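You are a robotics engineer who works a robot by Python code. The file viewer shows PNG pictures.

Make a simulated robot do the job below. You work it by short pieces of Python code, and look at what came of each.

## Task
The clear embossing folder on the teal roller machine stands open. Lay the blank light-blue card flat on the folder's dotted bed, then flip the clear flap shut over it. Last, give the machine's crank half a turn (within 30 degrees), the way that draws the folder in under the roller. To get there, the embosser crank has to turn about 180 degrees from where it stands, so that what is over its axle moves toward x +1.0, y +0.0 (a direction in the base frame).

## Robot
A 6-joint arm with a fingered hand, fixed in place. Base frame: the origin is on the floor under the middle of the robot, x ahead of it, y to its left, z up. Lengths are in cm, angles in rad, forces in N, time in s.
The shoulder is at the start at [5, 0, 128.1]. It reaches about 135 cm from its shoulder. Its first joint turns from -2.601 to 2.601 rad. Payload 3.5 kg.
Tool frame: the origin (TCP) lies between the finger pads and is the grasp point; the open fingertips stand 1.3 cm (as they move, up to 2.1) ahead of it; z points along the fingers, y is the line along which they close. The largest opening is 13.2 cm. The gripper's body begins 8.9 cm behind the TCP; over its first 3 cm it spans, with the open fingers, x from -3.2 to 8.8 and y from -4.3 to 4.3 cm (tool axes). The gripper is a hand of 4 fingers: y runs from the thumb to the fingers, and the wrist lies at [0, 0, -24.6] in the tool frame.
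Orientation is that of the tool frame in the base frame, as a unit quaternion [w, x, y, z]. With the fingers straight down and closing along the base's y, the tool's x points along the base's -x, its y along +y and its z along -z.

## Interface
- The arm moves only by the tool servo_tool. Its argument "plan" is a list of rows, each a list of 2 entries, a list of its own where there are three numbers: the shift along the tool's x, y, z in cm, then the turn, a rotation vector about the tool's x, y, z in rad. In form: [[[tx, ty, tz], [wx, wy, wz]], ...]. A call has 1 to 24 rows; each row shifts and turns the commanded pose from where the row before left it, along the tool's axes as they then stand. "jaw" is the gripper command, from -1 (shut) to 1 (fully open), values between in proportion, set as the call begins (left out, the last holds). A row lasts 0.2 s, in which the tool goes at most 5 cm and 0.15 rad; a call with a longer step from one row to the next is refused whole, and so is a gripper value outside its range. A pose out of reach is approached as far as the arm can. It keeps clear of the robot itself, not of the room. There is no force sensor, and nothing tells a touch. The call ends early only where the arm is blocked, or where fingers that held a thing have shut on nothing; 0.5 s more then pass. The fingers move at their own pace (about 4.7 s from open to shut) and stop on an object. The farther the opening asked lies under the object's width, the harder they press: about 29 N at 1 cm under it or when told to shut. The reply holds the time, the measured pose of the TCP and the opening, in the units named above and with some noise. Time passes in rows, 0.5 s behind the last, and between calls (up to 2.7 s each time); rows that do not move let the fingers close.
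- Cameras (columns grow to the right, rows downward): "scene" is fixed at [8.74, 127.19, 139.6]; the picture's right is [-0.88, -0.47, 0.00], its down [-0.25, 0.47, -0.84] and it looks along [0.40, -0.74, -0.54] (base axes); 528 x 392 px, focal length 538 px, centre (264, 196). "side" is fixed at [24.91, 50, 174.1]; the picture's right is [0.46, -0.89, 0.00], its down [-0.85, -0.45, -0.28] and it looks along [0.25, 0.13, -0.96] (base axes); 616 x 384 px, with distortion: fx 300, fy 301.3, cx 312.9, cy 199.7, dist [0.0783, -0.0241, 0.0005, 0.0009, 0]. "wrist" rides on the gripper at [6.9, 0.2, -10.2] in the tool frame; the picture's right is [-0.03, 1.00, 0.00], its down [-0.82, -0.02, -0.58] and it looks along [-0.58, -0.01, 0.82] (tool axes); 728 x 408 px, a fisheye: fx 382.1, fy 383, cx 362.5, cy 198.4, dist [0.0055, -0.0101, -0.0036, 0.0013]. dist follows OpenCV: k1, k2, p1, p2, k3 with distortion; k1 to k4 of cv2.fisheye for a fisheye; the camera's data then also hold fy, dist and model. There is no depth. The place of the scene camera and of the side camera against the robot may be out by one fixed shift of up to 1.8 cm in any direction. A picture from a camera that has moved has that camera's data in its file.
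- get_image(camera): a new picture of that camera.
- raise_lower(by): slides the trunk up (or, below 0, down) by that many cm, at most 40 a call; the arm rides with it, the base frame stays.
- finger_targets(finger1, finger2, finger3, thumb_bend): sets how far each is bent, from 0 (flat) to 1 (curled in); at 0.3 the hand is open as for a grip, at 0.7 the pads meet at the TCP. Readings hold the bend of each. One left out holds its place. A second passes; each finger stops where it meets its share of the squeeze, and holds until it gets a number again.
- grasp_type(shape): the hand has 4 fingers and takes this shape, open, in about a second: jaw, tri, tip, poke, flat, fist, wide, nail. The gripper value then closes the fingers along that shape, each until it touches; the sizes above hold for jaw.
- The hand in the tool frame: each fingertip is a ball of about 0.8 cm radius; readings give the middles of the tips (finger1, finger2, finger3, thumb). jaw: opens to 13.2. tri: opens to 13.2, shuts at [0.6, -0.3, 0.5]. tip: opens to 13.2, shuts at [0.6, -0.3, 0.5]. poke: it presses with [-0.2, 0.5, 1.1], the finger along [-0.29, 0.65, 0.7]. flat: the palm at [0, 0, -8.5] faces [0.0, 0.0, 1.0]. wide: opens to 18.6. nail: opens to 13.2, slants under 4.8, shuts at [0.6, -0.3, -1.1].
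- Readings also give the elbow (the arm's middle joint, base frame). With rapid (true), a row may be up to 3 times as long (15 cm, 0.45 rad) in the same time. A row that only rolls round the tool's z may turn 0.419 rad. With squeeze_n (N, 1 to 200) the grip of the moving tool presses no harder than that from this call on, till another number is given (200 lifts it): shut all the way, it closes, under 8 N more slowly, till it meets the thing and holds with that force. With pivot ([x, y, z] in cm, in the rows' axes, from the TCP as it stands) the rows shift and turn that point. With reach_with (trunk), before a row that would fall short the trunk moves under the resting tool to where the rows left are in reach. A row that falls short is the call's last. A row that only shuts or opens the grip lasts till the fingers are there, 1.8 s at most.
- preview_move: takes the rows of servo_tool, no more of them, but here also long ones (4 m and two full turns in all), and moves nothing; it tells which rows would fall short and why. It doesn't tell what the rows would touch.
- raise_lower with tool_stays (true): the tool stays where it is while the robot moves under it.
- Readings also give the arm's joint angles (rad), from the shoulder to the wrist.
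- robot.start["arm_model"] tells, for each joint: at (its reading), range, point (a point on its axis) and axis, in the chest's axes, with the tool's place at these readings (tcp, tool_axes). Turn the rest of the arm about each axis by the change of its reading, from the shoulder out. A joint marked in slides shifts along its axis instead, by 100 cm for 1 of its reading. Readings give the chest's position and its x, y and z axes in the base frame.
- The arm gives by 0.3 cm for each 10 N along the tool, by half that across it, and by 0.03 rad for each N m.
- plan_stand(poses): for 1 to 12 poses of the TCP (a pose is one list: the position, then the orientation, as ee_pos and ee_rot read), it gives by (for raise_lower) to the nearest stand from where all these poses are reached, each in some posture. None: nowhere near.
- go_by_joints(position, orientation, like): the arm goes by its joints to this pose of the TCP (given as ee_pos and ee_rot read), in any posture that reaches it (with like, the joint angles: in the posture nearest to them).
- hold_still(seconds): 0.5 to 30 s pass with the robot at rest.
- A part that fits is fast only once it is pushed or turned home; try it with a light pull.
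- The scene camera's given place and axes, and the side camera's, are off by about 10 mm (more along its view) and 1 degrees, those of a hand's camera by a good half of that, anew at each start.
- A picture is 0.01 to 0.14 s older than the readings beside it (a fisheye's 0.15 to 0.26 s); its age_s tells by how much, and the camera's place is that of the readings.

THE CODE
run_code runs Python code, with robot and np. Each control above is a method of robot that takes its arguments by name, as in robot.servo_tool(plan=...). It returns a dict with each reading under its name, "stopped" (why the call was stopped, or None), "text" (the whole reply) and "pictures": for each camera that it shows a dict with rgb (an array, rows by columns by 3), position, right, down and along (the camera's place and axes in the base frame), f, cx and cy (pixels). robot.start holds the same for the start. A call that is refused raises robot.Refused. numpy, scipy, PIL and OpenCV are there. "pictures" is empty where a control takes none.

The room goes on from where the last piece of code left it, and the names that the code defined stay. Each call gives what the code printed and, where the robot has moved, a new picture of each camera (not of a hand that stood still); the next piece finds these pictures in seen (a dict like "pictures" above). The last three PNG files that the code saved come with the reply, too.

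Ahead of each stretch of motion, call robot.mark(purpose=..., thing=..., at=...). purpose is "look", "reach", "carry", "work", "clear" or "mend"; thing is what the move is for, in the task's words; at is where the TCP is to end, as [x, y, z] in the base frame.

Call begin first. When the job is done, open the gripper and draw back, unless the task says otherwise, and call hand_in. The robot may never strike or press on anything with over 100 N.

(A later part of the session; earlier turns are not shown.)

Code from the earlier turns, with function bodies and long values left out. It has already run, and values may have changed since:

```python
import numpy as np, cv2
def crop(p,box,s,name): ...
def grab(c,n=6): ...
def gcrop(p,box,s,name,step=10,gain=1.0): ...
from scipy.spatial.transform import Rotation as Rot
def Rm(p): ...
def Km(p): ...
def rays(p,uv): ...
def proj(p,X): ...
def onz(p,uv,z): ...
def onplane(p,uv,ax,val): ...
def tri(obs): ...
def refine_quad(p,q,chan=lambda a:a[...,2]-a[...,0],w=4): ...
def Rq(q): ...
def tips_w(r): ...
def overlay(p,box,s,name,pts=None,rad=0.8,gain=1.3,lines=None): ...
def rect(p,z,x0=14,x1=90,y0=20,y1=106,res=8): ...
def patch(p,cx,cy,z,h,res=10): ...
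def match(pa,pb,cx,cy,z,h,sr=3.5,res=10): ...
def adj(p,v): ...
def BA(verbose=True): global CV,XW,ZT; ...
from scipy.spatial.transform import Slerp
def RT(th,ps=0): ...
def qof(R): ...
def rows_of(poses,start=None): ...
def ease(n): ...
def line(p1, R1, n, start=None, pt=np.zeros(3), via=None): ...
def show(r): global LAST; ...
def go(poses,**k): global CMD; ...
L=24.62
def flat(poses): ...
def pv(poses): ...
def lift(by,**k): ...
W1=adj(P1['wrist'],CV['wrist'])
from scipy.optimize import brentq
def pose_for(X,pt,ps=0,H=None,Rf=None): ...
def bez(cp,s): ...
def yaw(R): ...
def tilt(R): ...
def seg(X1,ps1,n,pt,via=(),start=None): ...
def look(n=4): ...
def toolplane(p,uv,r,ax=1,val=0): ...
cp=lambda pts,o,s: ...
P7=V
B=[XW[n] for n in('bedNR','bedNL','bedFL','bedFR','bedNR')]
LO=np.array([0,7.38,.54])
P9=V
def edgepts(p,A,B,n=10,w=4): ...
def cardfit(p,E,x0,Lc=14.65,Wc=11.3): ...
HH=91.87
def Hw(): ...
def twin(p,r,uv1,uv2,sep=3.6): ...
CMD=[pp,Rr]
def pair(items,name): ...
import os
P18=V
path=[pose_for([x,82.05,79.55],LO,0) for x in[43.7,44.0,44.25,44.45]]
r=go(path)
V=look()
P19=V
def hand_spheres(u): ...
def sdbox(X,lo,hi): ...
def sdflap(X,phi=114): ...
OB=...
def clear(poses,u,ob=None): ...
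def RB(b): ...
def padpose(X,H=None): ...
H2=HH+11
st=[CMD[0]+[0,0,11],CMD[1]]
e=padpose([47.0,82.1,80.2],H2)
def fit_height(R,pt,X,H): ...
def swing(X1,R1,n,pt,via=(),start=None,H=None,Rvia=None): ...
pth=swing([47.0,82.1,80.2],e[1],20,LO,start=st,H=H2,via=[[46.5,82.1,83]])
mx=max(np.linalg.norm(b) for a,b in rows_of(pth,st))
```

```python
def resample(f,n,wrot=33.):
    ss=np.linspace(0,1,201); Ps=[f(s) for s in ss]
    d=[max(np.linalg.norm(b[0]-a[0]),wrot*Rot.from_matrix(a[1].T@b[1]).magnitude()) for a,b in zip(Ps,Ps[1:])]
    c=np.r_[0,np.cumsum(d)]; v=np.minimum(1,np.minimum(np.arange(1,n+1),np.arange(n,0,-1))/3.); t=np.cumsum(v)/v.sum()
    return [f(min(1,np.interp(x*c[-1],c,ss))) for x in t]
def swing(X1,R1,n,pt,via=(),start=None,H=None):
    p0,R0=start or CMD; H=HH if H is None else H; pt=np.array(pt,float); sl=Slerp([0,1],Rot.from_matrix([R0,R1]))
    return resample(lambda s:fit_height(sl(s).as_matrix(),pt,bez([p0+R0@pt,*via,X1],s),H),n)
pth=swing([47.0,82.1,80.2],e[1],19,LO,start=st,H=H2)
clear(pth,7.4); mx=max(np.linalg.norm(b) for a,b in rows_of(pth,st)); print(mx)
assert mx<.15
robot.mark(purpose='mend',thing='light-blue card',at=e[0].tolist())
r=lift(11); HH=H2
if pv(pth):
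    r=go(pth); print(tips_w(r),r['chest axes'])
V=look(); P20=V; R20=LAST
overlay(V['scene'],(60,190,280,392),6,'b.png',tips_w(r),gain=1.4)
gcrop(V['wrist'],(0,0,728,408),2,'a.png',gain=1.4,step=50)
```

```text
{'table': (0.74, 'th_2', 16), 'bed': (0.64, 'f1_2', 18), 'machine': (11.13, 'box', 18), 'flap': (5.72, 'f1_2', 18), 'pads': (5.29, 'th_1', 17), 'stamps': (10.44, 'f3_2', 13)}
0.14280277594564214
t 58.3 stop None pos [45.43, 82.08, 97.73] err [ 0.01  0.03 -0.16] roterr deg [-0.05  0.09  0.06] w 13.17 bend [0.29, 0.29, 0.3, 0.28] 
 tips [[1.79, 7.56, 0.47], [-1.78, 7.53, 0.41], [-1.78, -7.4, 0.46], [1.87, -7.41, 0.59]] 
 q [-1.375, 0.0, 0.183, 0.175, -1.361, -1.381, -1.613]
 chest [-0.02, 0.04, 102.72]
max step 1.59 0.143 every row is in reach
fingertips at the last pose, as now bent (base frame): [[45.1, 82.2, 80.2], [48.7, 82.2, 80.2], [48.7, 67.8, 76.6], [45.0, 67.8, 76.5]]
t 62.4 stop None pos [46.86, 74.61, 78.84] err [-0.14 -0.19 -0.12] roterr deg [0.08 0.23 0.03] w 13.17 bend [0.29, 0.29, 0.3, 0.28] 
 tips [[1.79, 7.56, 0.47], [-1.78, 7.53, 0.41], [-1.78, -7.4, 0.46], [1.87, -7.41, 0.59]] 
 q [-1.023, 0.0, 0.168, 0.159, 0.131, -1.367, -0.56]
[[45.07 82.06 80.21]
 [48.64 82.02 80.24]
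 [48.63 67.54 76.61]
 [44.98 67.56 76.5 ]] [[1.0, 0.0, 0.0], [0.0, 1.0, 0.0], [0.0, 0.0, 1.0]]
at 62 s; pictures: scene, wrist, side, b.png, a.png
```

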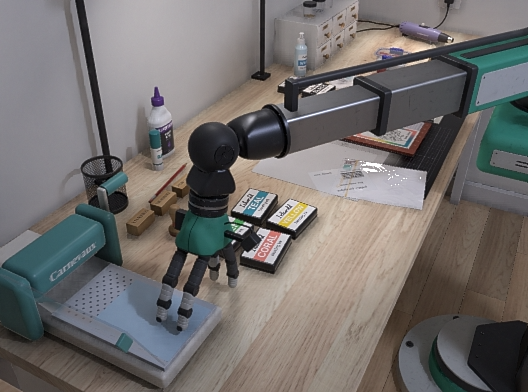

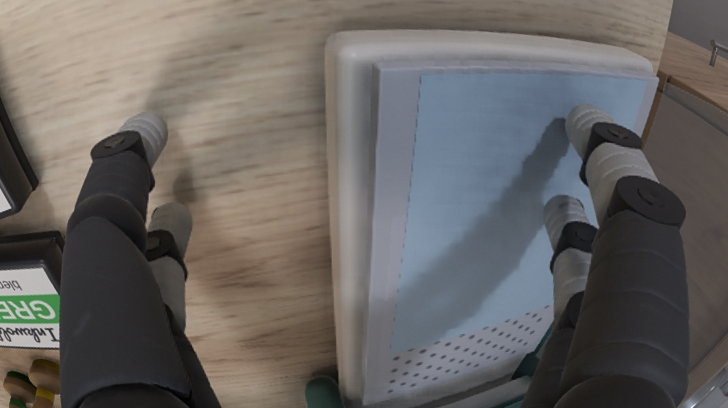

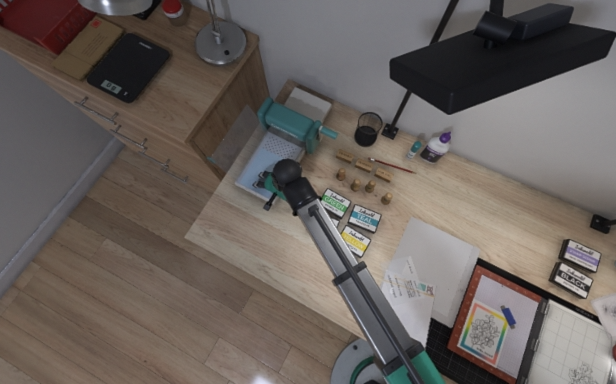

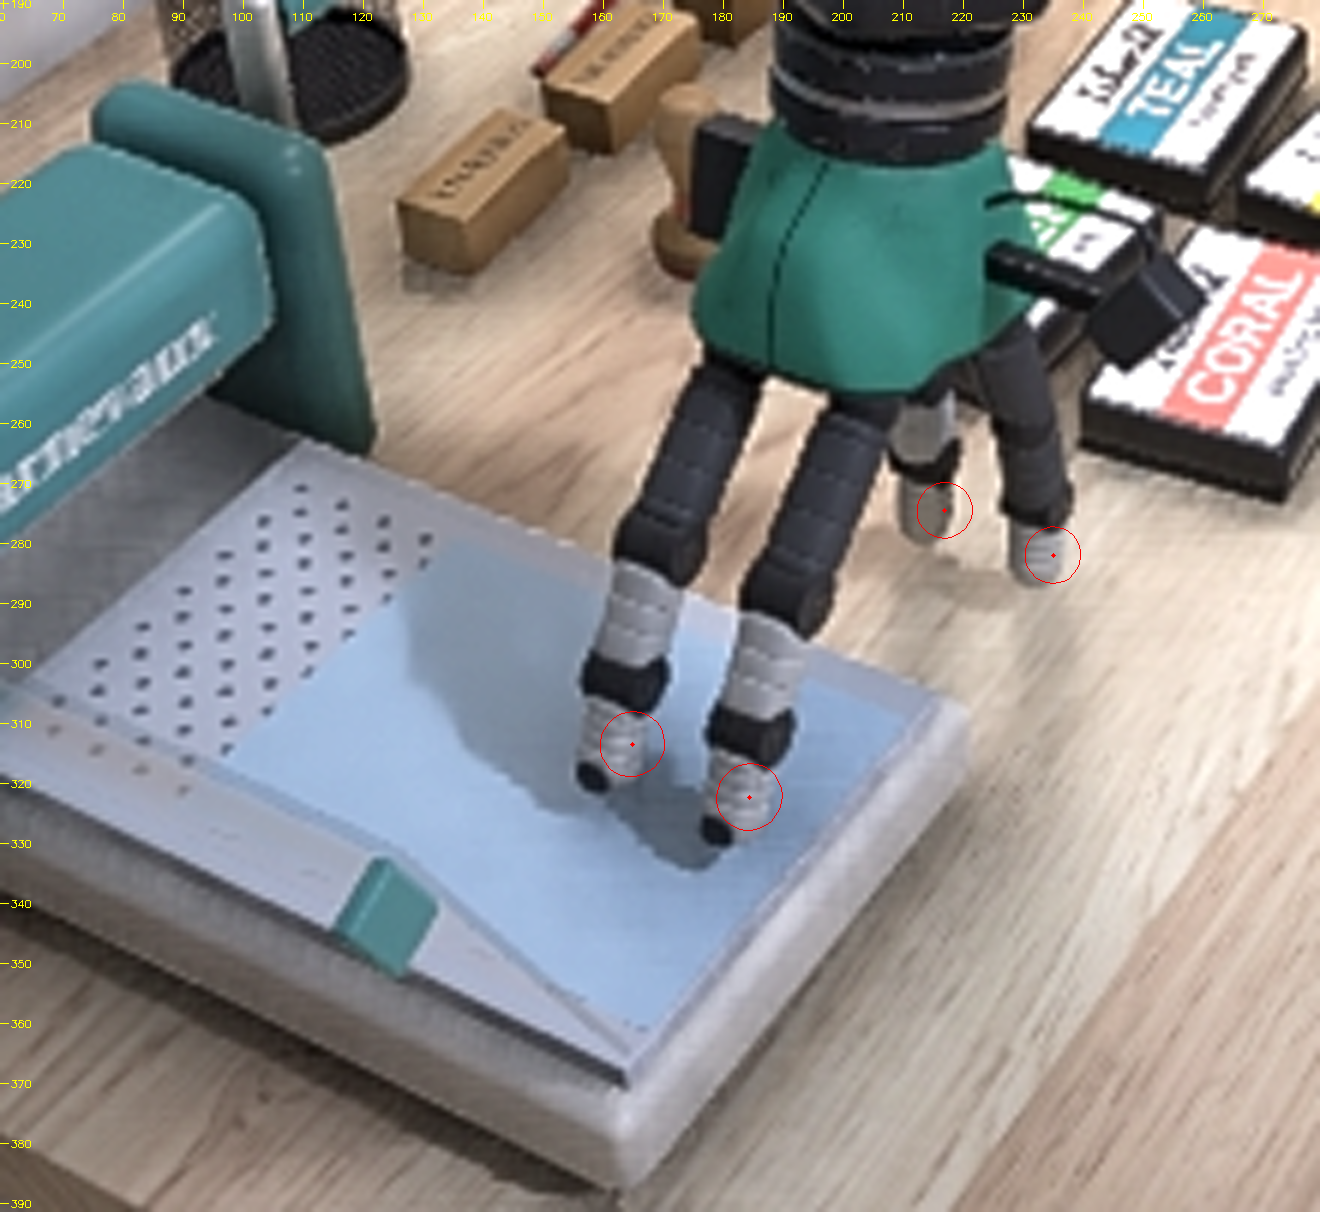

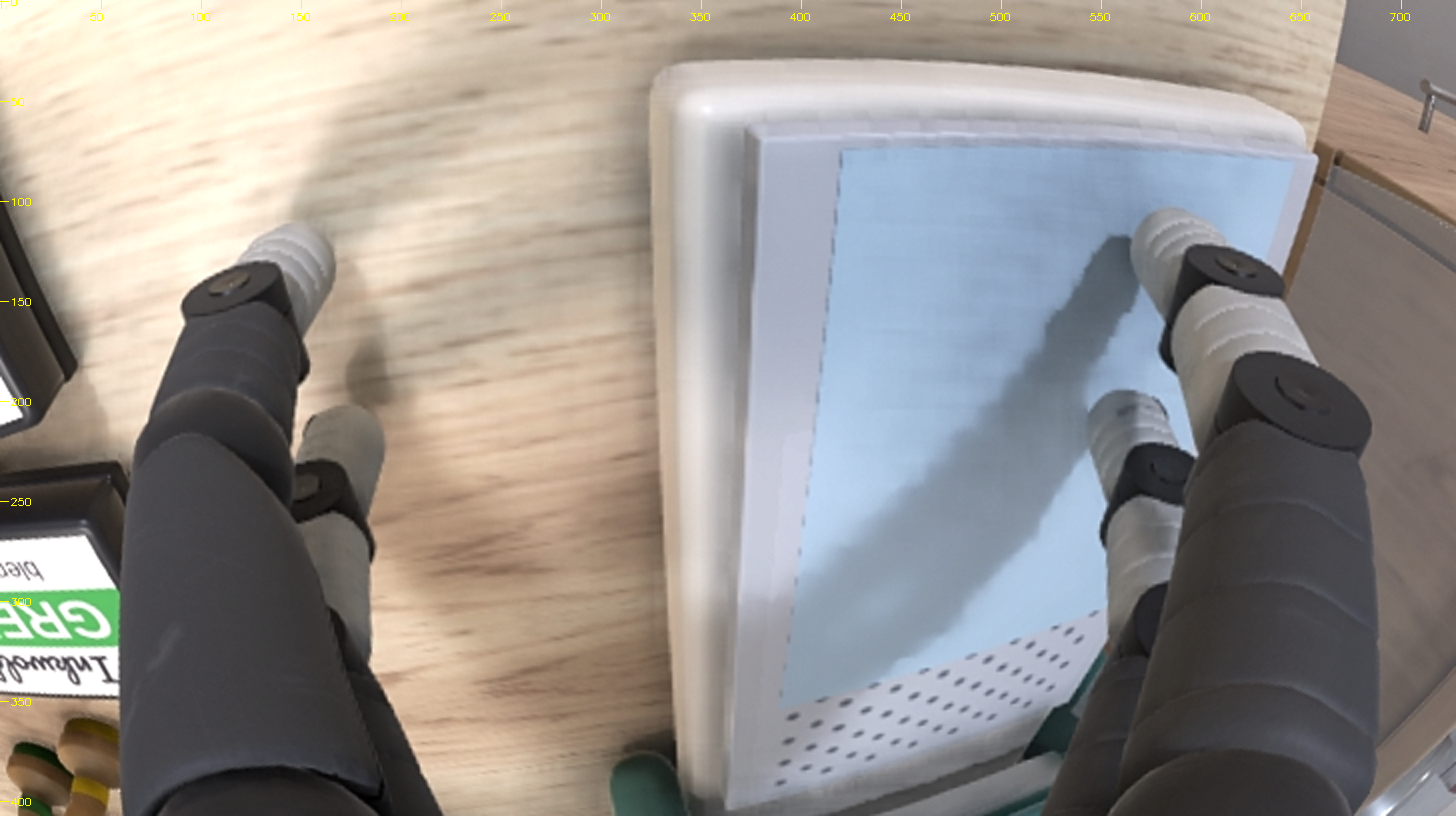

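```python
print(cardfit(V['wrist'],dict(near=([430,74.5],[635,78]),far=([400,351],[540,310]),left=([646,85],[637,125]),right=([420,85],[391,340])),[44,82,78.6]))
path=[padpose([47.0,82.1,z]) for z in(79.9,79.6,79.42)]
if pv(path):
    r=go(path); print(tips_w(r),r['chest axes'])
```

```text
(array([43.91, 82.32, 78.82]), array([-1.72,  1.36, -0.48,  0.09]), np.float64(7.932867797208573))
max step 0.13 0.024 every row is in reach
fingertips at the last pose, as now bent (base frame): [[45.1, 82.2, 79.4], [48.7, 82.2, 79.4], [48.7, 67.6, 76.7], [45.0, 67.6, 76.7]]
t 63.4 stop None pos [46.87, 74.7, 78.69] err [-0.13 -0.04  0.05] roterr deg [ 0.33 -0.23 -0.02] w 13.16 bend [0.29, 0.28, 0.3, 0.3] 
 tips [[1.76, 7.46, 0.4], [-1.83, 7.61, 0.52], [-1.78, -7.4, 0.46], [1.87, -7.41, 0.59]] 
 q [-1.033, 0.0, 0.173, 0.164, 0.094, -1.414, -0.545]
[[45.11 82.11 79.66]
 [48.7  82.28 79.58]
 [48.65 67.51 76.89]
 [45.01 67.52 76.75]] [[1.0, 0.0, 0.0001], [0.0, 1.0, 0.0002], [-0.0001, -0.0002, 1.0]]
at 63 s; pictures: scene, wrist, side
```

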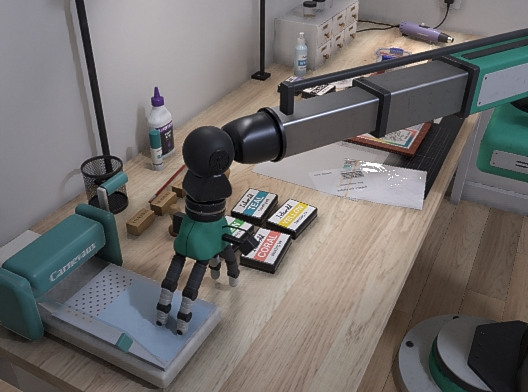

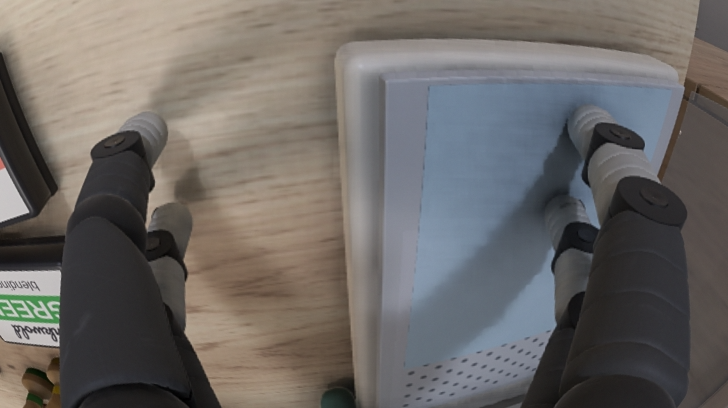

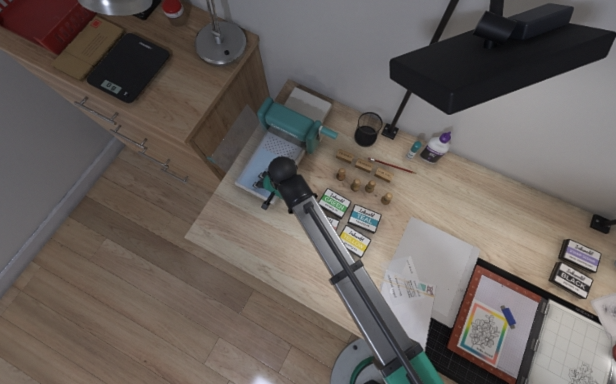

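```python
P21=look(); R21=LAST
path=[padpose([x,82.1,79.42]) for x in(47.25,47.6,48.0,48.3)]
robot.mark(purpose='work',thing='light-blue card',at=padpose([52.6,82.1,79.42])[0].tolist())
r=go(path); print(tips_w(r),r['chest axes'])
V=look(); P22=V; R22=LAST
pair([(P21['wrist'],(330,20,640,408),3,1.5),(P22['wrist'],(330,20,640,408),3,1.5)],'a.png'); os.remove('t.png')
```

```text
t 64.7 stop None pos [48.18, 74.75, 78.72] err [-0.12  0.01  0.08] roterr deg [ 0.33 -0.01  0.11] w 13.15 bend [0.3, 0.3, 0.3, 0.3] 
 tips [[1.75, 7.48, 0.58], [-1.85, 7.46, 0.49], [-1.78, -7.4, 0.46], [1.87, -7.41, 0.59]] 
 q [-1.021, 0.0, 0.176, 0.168, 0.098, -1.414, -0.56]
[[46.42 82.21 79.52]
 [50.02 82.18 79.61]
 [49.97 67.56 76.91]
 [46.32 67.57 76.78]] [[1.0, 0.0, 0.0002], [0.0, 1.0, 0.0002], [-0.0002, -0.0002, 1.0]]
at 65 s; pictures: scene, wrist, side, a.png
```

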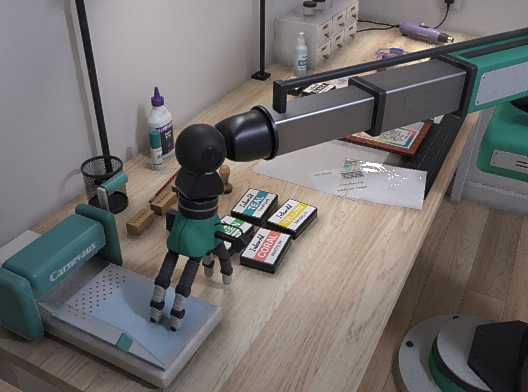

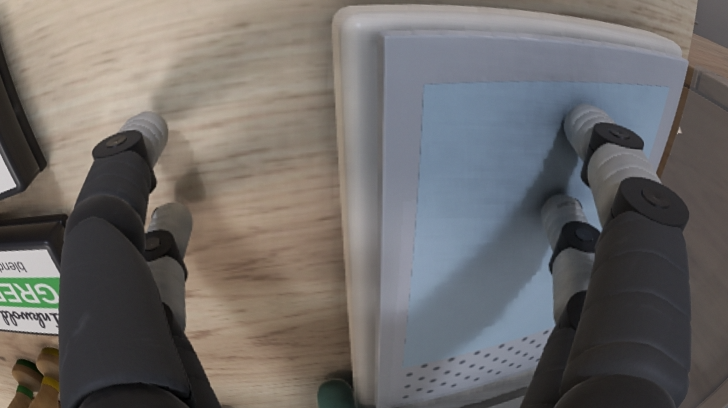

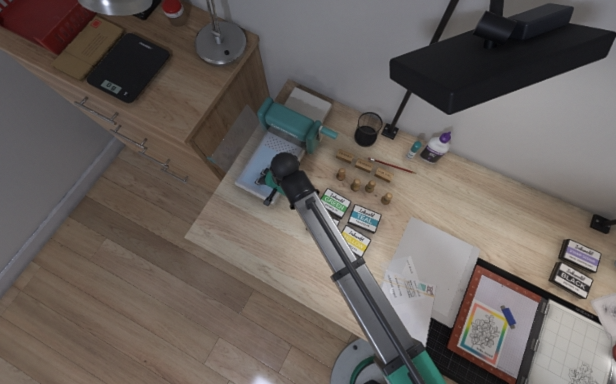

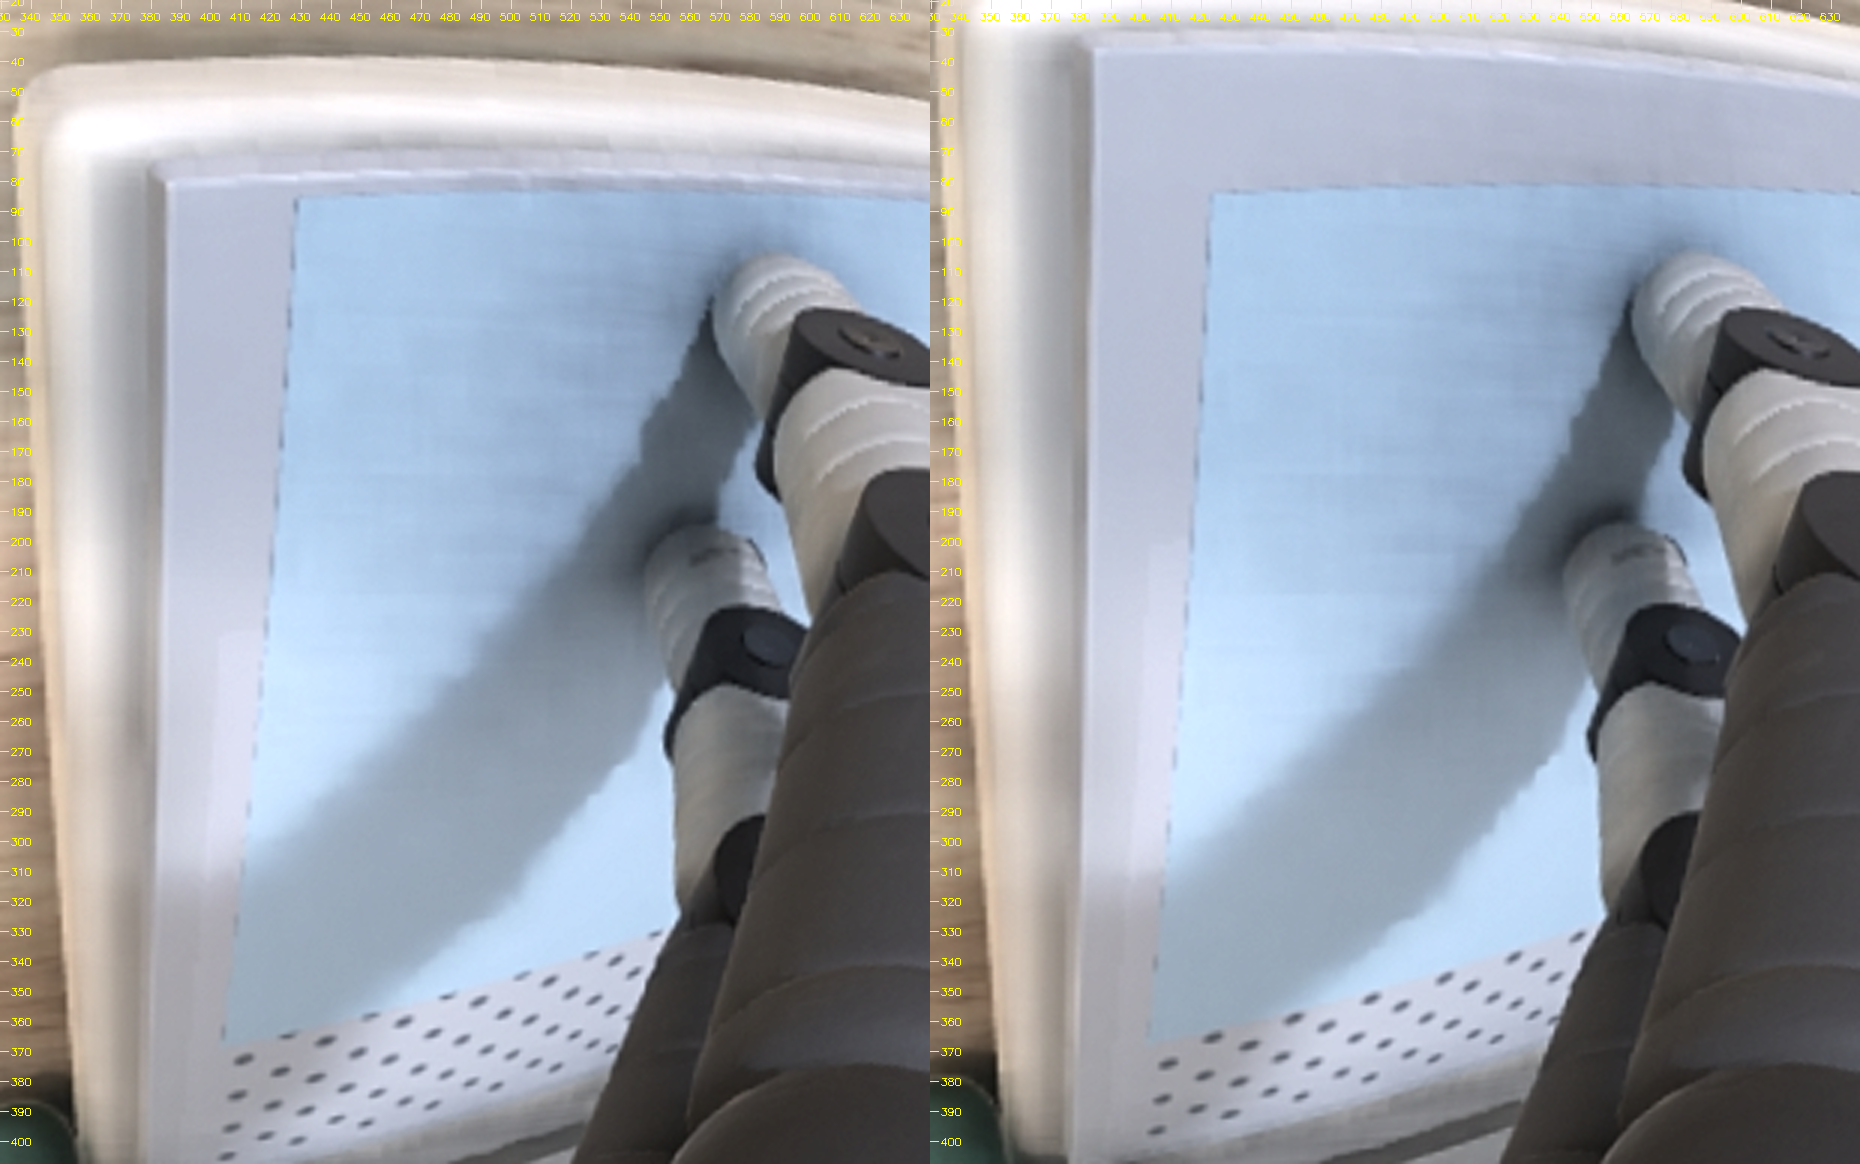

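```python
path=[padpose([48.3+4.42*s,82.1,79.42]) for s in ease(8)]
if pv(path):
    r=go(path); print(tips_w(r),r['chest axes'])
V=look(); P23=V; R23=LAST
Dq=[[49.9,77.17,78.6],[63.97,77.17,78.6],[63.97,87.4,78.6],[49.9,87.4,78.6],[49.9,77.17,78.6]]
overlay(V['scene'],(20,160,240,392),6,'b.png',gain=1.4,lines=[B,Dq])
```

```text
max step 0.72 0.0 every row is in reach
fingertips at the last pose, as now bent (base frame): [[50.8, 82.1, 79.4], [54.4, 82.1, 79.4], [54.4, 67.6, 76.7], [50.7, 67.6, 76.6]]
t 66.7 stop None pos [52.48, 74.7, 78.57] err [-0.24 -0.04 -0.07] roterr deg [ 0.33 -0.01  0.11] w 13.17 bend [0.3, 0.3, 0.3, 0.3] 
 tips [[1.75, 7.48, 0.58], [-1.85, 7.46, 0.49], [-1.78, -7.4, 0.46], [1.87, -7.41, 0.59]] 
 q [-0.976, 0.0, 0.188, 0.18, 0.105, -1.419, -0.607]
[[50.72 82.16 79.37]
 [54.32 82.13 79.46]
 [54.27 67.51 76.76]
 [50.62 67.52 76.63]] [[1.0, 0.0, 0.0003], [0.0, 1.0, 0.0002], [-0.0003, -0.0002, 1.0]]
at 67 s; pictures: scene, wrist, side, b.png
```

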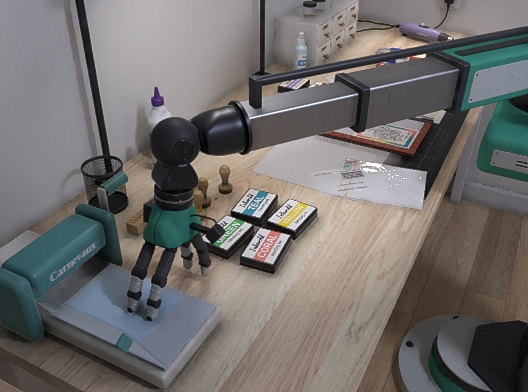

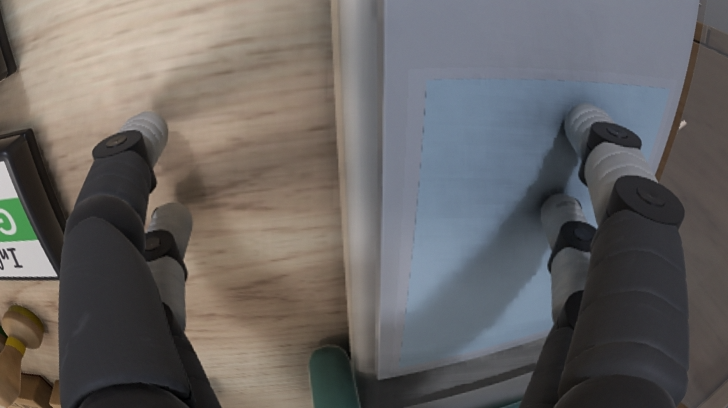

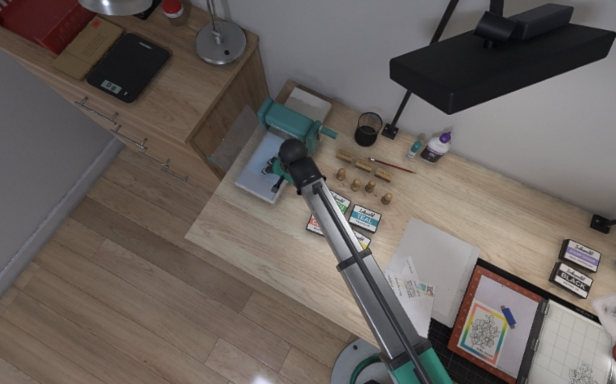

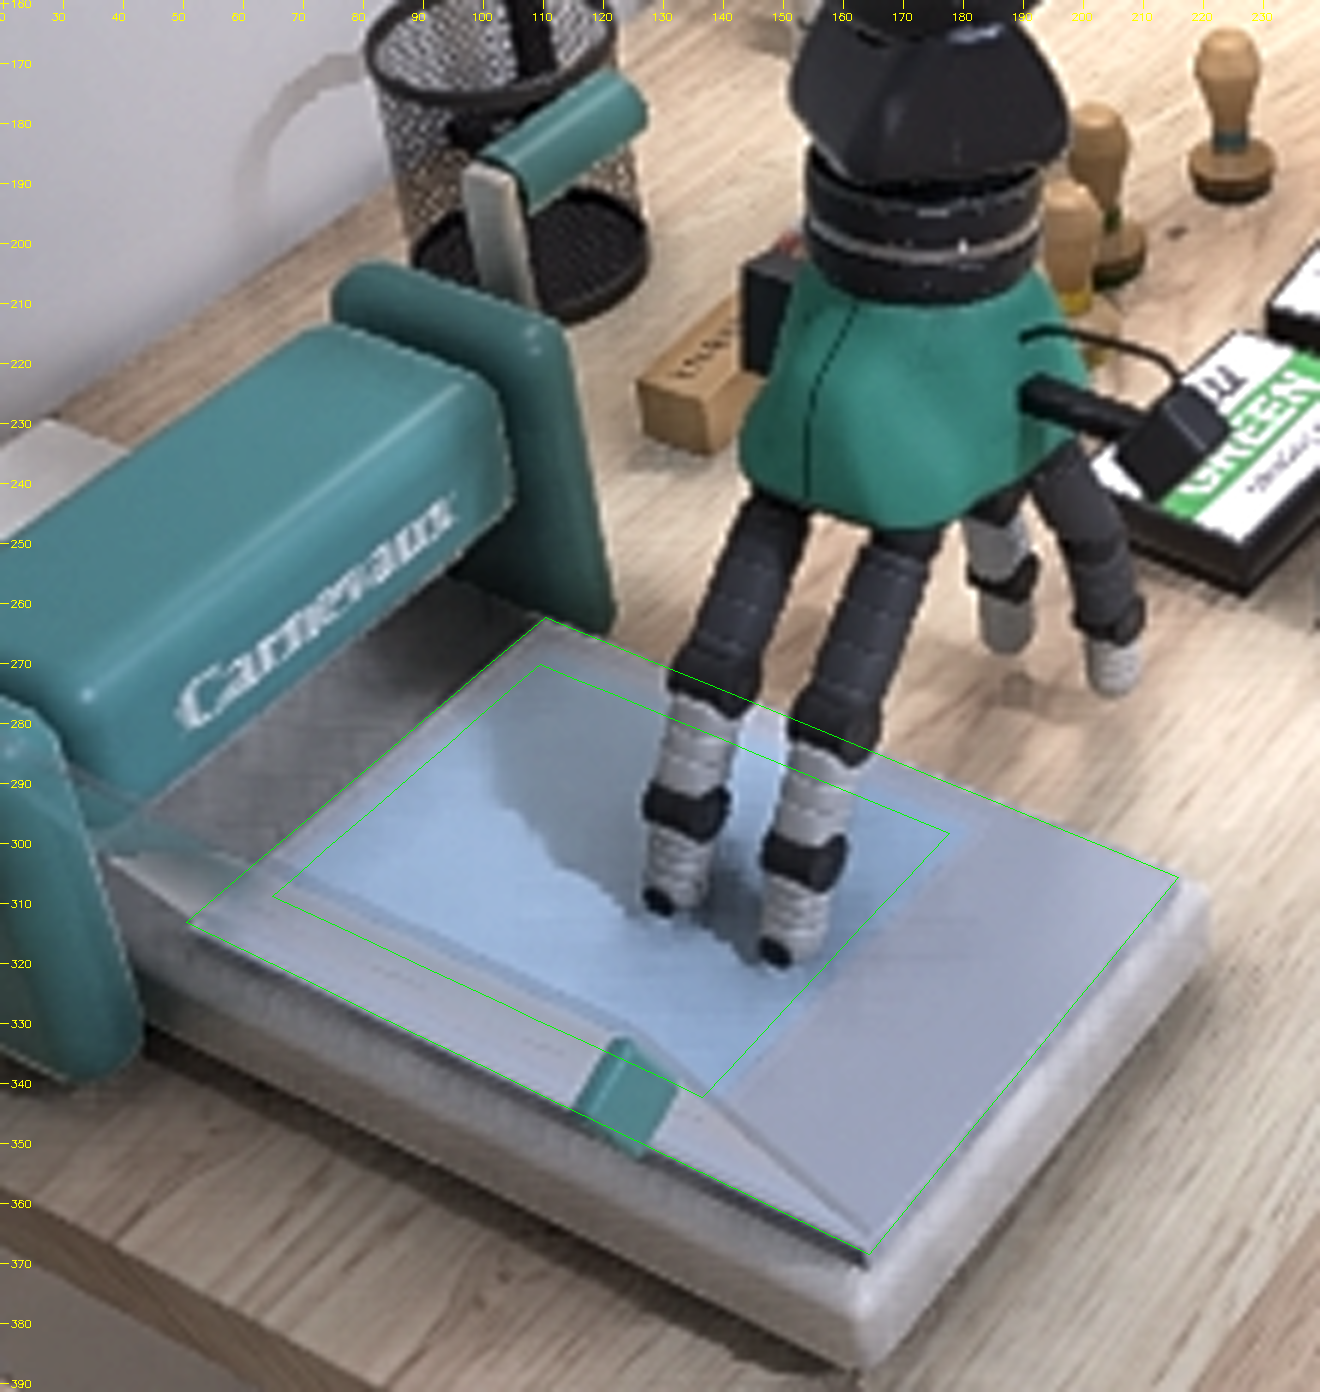

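```python
def flapq(phi,hy=88.85,hz=78.9,r0=0,r1=13.9,x0=43.3,x1=64.7):
    a=np.radians(phi); f=lambda x,r:[x,hy-r*np.cos(a),hz+r*np.sin(a)]
    return [f(x0,r0),f(x1,r0),f(x1,r1),f(x0,r1),f(x0,r0)]
overlay(P9['wrist'],(240,90,540,370),4,'a.png',gain=1.7,lines=[flapq(114)])
overlay(P7['wrist'],(230,130,500,408),4,'b.png',gain=1.7,lines=[flapq(114)])
overlay(W1,(320,130,500,275),7,'c.png',gain=1.5,lines=[flapq(114)])
```

```text
at 67 s; pictures: a.png, b.png, c.png
```

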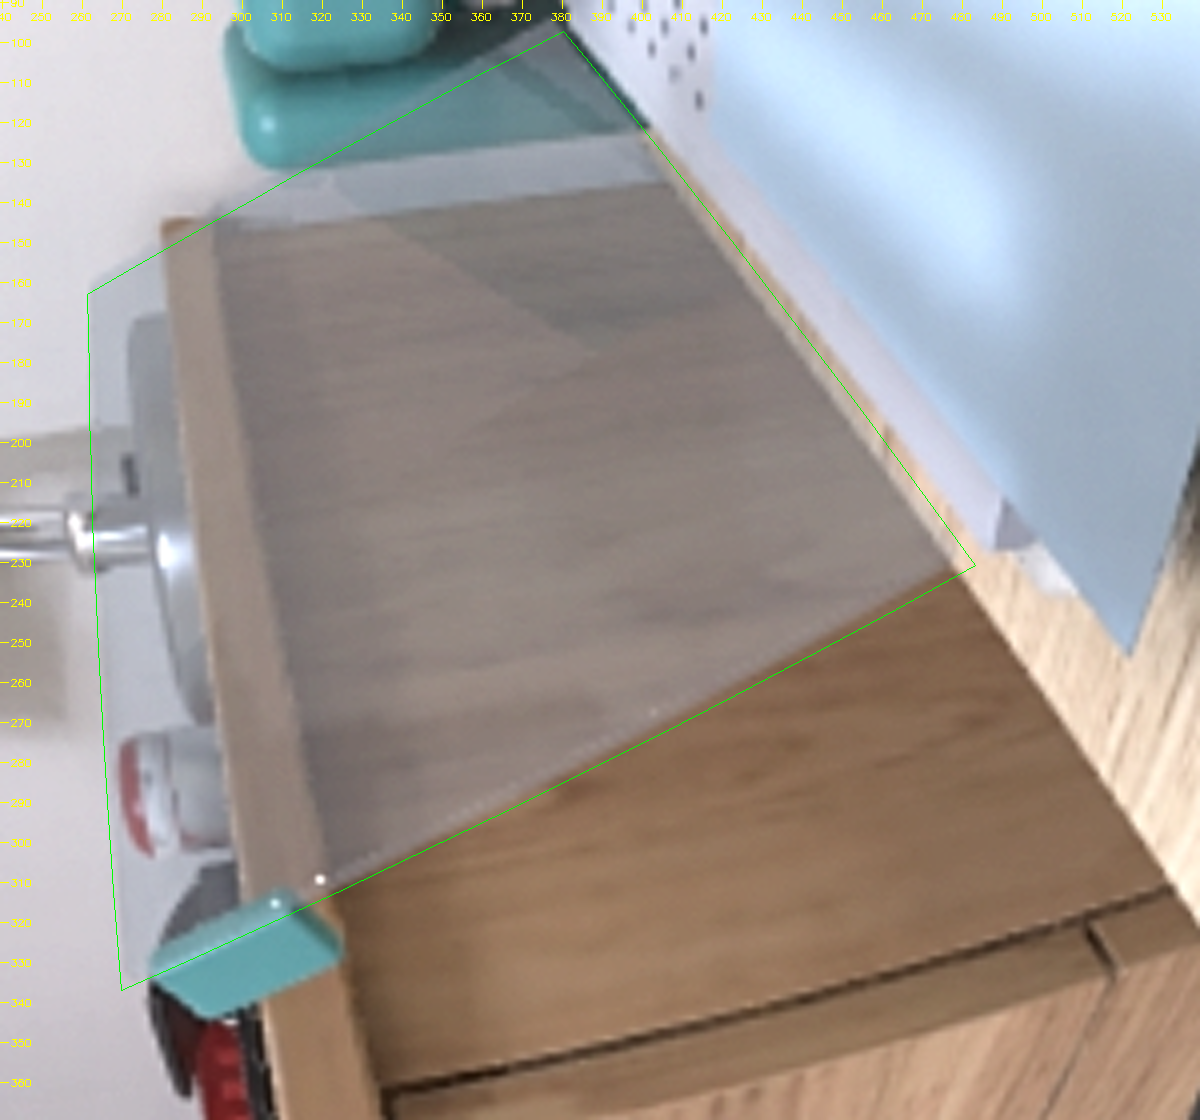

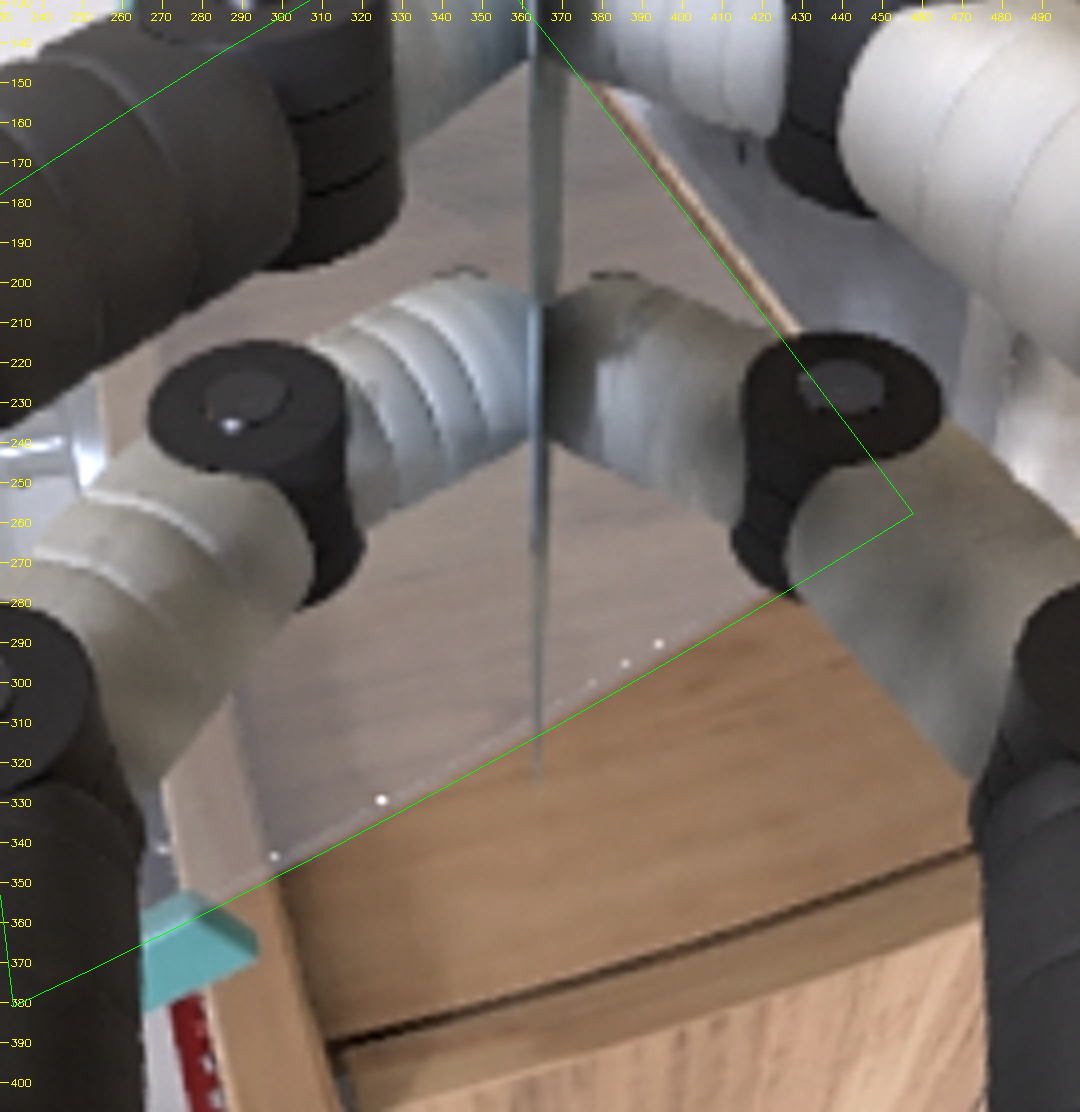

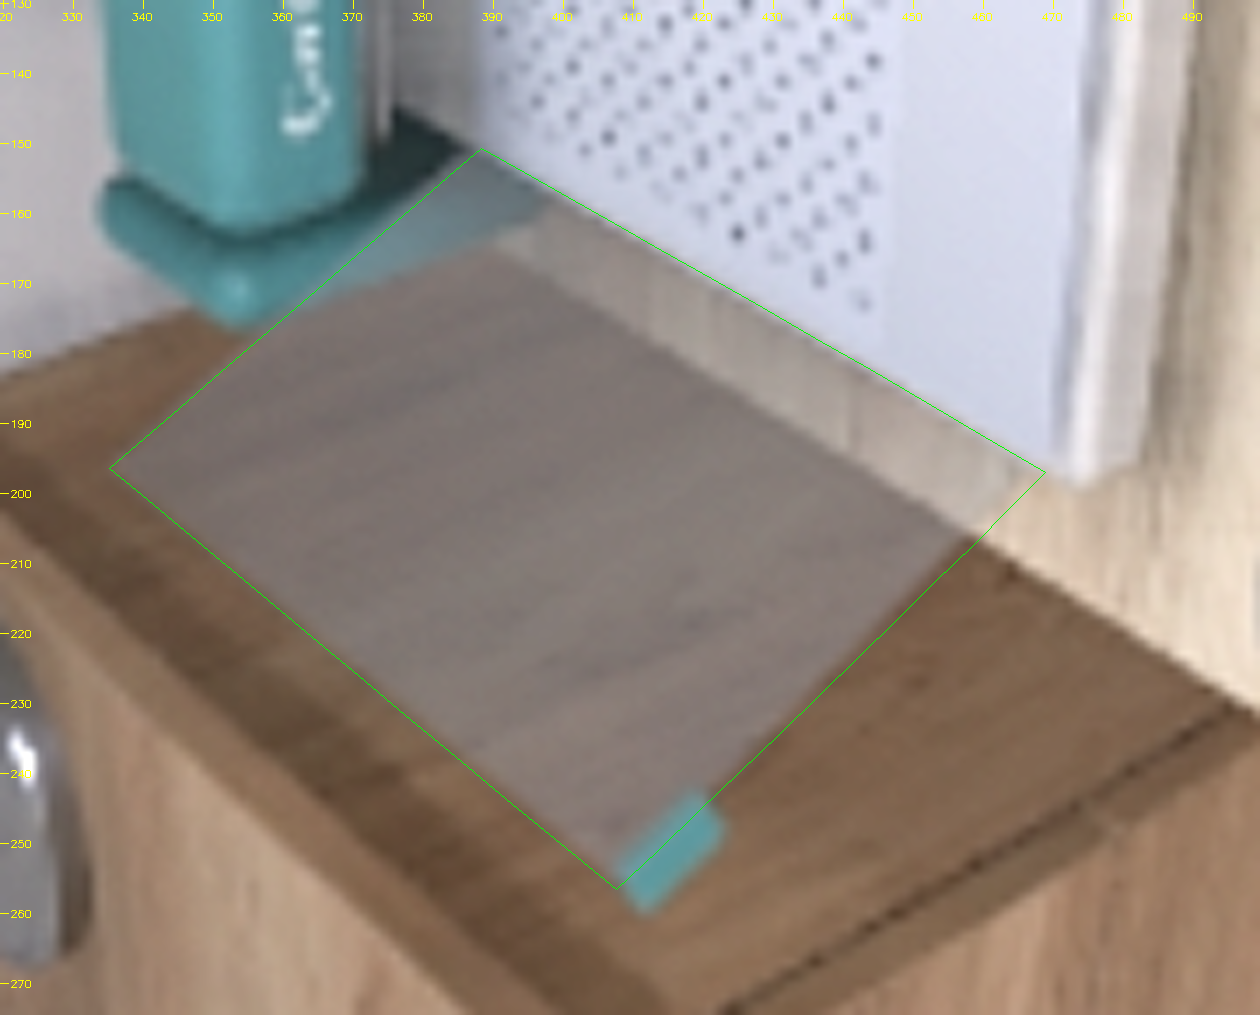

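```python
def sdflap(X,phi=114):
    a=np.radians(phi); d=X-[0,88.85,78.9]; Y=np.c_[d[:,0],-d[:,1]*np.cos(a)+d[:,2]*np.sin(a),d[:,1]*np.sin(a)+d[:,2]*np.cos(a)]
    return np.minimum(sdbox(Y,[43.45,0,-.15],[65,13.9,.15]),sdbox(Y,[43.45,11.4,0],[44.1,13.6,1.7]))
OB['flap']=sdflap; OB['cab']=lambda X:sdbox(X,[44,105,0],[95,150,87.5])
Fp=np.array([-1.8,0,.5])
def RP(p,b): return Rot.from_rotvec([0,-np.radians(p),0]).as_matrix()@RB(b)
def posexy(xy,R,pt): 
    q=np.array([xy[0],xy[1],0])-R@pt; return np.array([q[0],q[1],HH+L*R[2,2]]),R
def fpose(X,b=0):
    p=brentq(lambda p:HH+(RP(p,b)@(Fp+[0,0,L]))[2]-X[2],0,80); return posexy(X,RP(p,b),Fp),p
b0=np.degrees(np.arcsin(CMD[1][1,2])); F0=CMD[0]+CMD[1]@Fp; print(b0,F0)
ZF=86.7; YF=92.0
pe=fpose([41,YF,ZF])[1]; print(pe)
from scipy.interpolate import PchipInterpolator as PI
kt=[0,1,2,3,5,8,11,14,16]
kp=PI(kt,[0,2,7,14,28,42,pe,pe,pe]); kb=PI(kt,[b0,b0+3,b0+5,b0+5,b0+2,6,2,0,0])
kx=PI(kt,[F0[0],F0[0],F0[0]-.2,F0[0]-.8,51,45,41.3,40.9,41.2]); ky=PI(kt,[F0[1],F0[1]+.1,F0[1]+.15,F0[1]+.15,75.2,78,84.5,90.8,YF])
ph1=[posexy([kx(t),ky(t)],RP(kp(t),kb(t)),Fp) for t in range(1,17)]
for rate in(.28,.42): clear(ph1,[7.4]*3+[max(3.6,7.4-rate*(i+2)) for i in range(13)]); clear(ph1[3:],[max(3.6,7.4-rate*(i+2)) for i in range(13)])
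pv(ph1)
ins=[fpose([41.2+4.0*s,YF,ZF])[0] for s in ease(4)]; clear(ins,3.6)
def allowed(p,R,u=3.6):
    Sx,nm=hand_spheres(u); X=p+Sx[:,:3]@R.T; ok=np.array([(sdflap(X,a)-Sx[:,3]).min()>0 for a in range(0,116)])
    e=np.flatnonzero(np.diff(np.r_[0,ok,0])); return [(int(a),int(b-1)) for a,b in zip(e[::2],e[1::2])]
sw=[(45.2,91.5,86.85),(45.2,90.6,87.1),(45.2,89.3,87.35),(45.2,87.8,87.4),(45.2,86.3,87.2),(45.2,84.9,86.6),(45.2,83.7,85.7),(45.1,82.8,84.6),(45.0,82.1,83.5),(44.8,81.6,82.5),(44.5,81.3,81.8),(44.0,81.1,81.5),(43.4,80.9,81.5),(42.7,80.5,81.7),(42.2,80,82.1)]
swp=[fpose(x)[0] for x in sw]
for x,(p,R) in zip(sw,swp): print(x,allowed(p,R))
clear(swp,3.6)
```

```text
10.226761371572346 [54.52 74.83 78.15]
45.95552136914256
{'table': (0.77, 'th_2', 1), 'bed': (0.46, 'f1_2', 0), 'machine': (6.12, 'box', 0), 'flap': (1.62, 'f2_2', 11), 'pads': (5.3, 'th_2', 0), 'stamps': (8.17, 'f3_1', 0), 'cab': (8.12, 'f2_1', 15)}
{'table': (2.07, 'th_2', 0), 'bed': (1.49, 'f1_2', 0), 'machine': (10.62, 'f3_2', 0), 'flap': (1.62, 'f2_2', 8), 'pads': (5.98, 'th_1', 0), 'stamps': (9.78, 'f3_2', 0), 'cab': (8.12, 'f2_1', 12)}
{'table': (0.77, 'th_2', 1), 'bed': (0.46, 'f1_2', 0), 'machine': (6.12, 'box', 0), 'flap': (1.65, 'f2_2', 12), 'pads': (5.3, 'th_2', 0), 'stamps': (8.17, 'f3_1', 0), 'cab': (8.12, 'f2_1', 15)}
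{'table': (2.14, 'th_2', 0), 'bed': (1.43, 'f1_2', 0), 'machine': (10.58, 'f3_2', 0), 'flap': (1.65, 'f2_2', 9), 'pads': (6.09, 'th_1', 0), 'stamps': (9.95, 'f3_1', 0), 'cab': (8.12, 'f2_1', 12)}
max step 2.77 0.129 every row is in reach
fingertips at the last pose, as now bent (base frame): [[38.6, 99.4, 84.0], [41.1, 99.4, 86.6], [41.1, 84.6, 86.6], [38.6, 84.6, 83.9]]
{'table': (8.22, 'th_2', 0), 'bed': (4.52, 'th_2', 3), 'machine': (18.21, 'f3_2', 3), 'flap': (0.94, 'f2_2', 2), 'pads': (25.9, 'th_1', 3), 'stamps': (30.87, 'f3_1', 3), 'cab': (7.07, 'f2_1', 3)}
(45.2, 91.5, 86.85) [(0, 69), (91, 115)]
(45.2, 90.6, 87.1) [(0, 61), (85, 112)]
(45.2, 89.3, 87.35) [(0, 52), (76, 105)]
(45.2, 87.8, 87.4) [(0, 45), (68, 99)]
(45.2, 86.3, 87.2) [(0, 37), (59, 90), (111, 115)]
(45.2, 84.9, 86.6) [(0, 30), (52, 79), (104, 115)]
(45.2, 83.7, 85.7) [(0, 25), (46, 67), (97, 115)]
(45.1, 82.8, 84.6) [(0, 20), (41, 57), (91, 115)]
(45.0, 82.1, 83.5) [(0, 13), (36, 44), (86, 115)]
(44.8, 81.6, 82.5) [(0, 7), (32, 32), (81, 115)]
(44.5, 81.3, 81.8) [(0, 2), (77, 115)]
(44.0, 81.1, 81.5) [(0, 0), (70, 115)]
(43.4, 80.9, 81.5) [(0, 0), (59, 115)]
(42.7, 80.5, 81.7) [(0, 2), (16, 23), (37, 115)]
(42.2, 80, 82.1) [(0, 115)]
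{'table': (3.92, 'f1_2', 11), 'bed': (0.87, 'f1_2', 10), 'machine': (18.21, 'f3_2', 0), 'flap': (-0.74, 'f2_2', 2), 'pads': (13.51, 'th_1', 14), 'stamps': (22.17, 'f3_1', 10), 'cab': (7.58, 'f2_1', 0)}
at 67 s; pictures: scene, wrist, side
```

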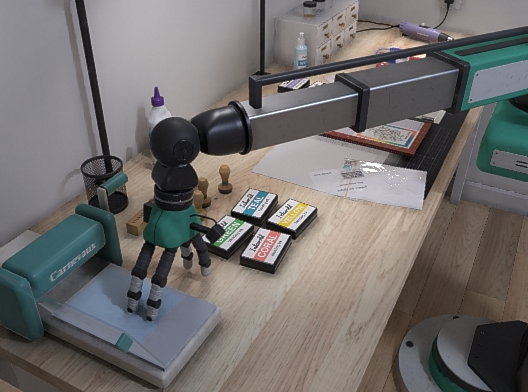

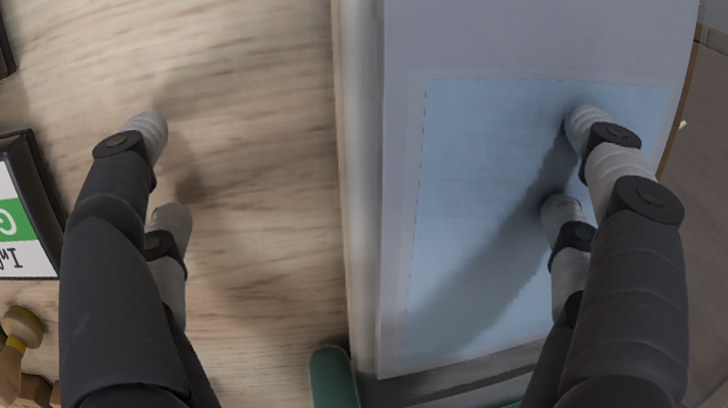

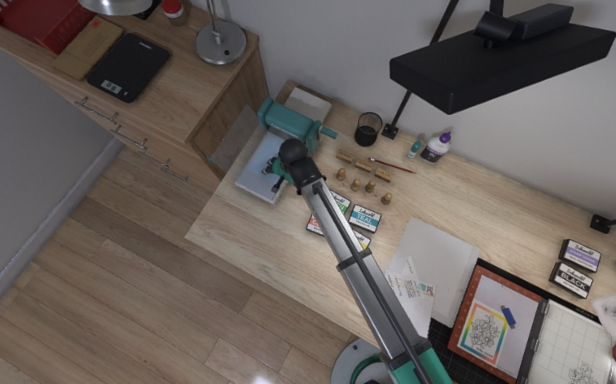

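```python
YF=91.7
kt=[0,1,2,3,5,8,11,13,15,17,18]
kp=PI(kt,[0,2,7,14,28,42,pe,pe,pe,pe,pe]); kb=PI(kt,[b0,b0+3,b0+5,b0+5,b0+2,6,2,0,0,0,0])
kx=PI(kt,[F0[0],F0[0],F0[0]-.2,F0[0]-.8,51,45,41.3,41.0,42.6,44.8,45.3]); ky=PI(kt,[F0[1],F0[1]+.1,F0[1]+.15,F0[1]+.15,75.2,78,85,89.8,YF,YF,YF])
ph1=[posexy([kx(t),ky(t)],RP(kp(t),kb(t)),Fp) for t in range(1,19)]
print([(p+R@LO).round(2) for p,R in [CMD]+ph1[:3]])
for rate in(.28,.42): clear(ph1[3:],[max(3.6,7.4-rate*(i+2)) for i in range(15)])
if pv(ph1):
    robot.mark(purpose='clear',thing='light-blue card',at=ph1[2][0].tolist())
    r=go(ph1[:3])
    robot.mark(purpose='reach',thing='clear flap',at=ph1[-1][0].tolist())
    r=go(ph1[3:],jaw=-0.115); print(tips_w(r),r['chest axes'])
V=look(); P24=V; R24=LAST
overlay(V['scene'],(0,200,260,392),5,'b.png',tips_w(r),gain=1.4)
```

```text
[array([52.72, 82.1 , 79.42]), array([52.66, 82.12, 80.08]), array([52.3 , 82.11, 80.7 ]), array([51.51, 82.11, 81.2 ])]
{'table': (2.07, 'th_2', 0), 'bed': (1.49, 'f1_2', 0), 'machine': (10.62, 'f3_2', 0), 'flap': (0.74, 'f2_1', 14), 'pads': (5.98, 'th_1', 0), 'stamps': (9.78, 'f3_2', 0), 'cab': (7.36, 'f2_1', 14)}
{'table': (2.14, 'th_2', 0), 'bed': (1.43, 'f1_2', 0), 'machine': (10.58, 'f3_2', 0), 'flap': (0.74, 'f2_1', 14), 'pads': (6.09, 'th_1', 0), 'stamps': (9.95, 'f3_1', 0), 'cab': (7.36, 'f2_1', 14)}
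max step 2.93 0.129 every row is in reach
fingertips at the last pose, as now bent (base frame): [[42.7, 99.1, 84.0], [45.2, 99.1, 86.6], [45.2, 84.3, 86.6], [42.7, 84.3, 83.9]]
t 68.1 stop None pos [51.73, 74.92, 79.71] err [-0.13  0.07 -0.11] roterr deg [-0.08  0.3   0.13] w 13.16 bend [0.3, 0.3, 0.3, 0.3] 
 tips [[1.75, 7.48, 0.58], [-1.85, 7.46, 0.49], [-1.78, -7.4, 0.46], [1.87, -7.41, 0.59]] 
 q [-1.03, 0.0, 0.162, 0.155, -0.065, -1.22, -0.564]
t 71.6 stop None pos [43.67, 91.6, 85.68] err [-0.02 -0.1  -0.07] roterr deg [0.11 0.16 0.04] w 5.78 bend [0.53, 0.53, 0.53, 0.53] 
 tips [[1.78, 3.69, 0.51], [-1.82, 3.64, 0.49], [-1.73, -3.71, 0.44], [1.81, -3.71, 0.62]] 
 q [-1.346, 0.0, 0.234, 0.227, -0.785, -1.41, -0.159]
[[42.79 95.29 84.06]
 [45.29 95.24 86.65]
 [45.19 87.89 86.61]
 [42.86 87.89 83.94]] [[1.0, 0.0, 0.0], [0.0, 1.0, 0.0], [0.0, 0.0, 1.0]]
at 72 s; pictures: scene, wrist, side, b.png
```

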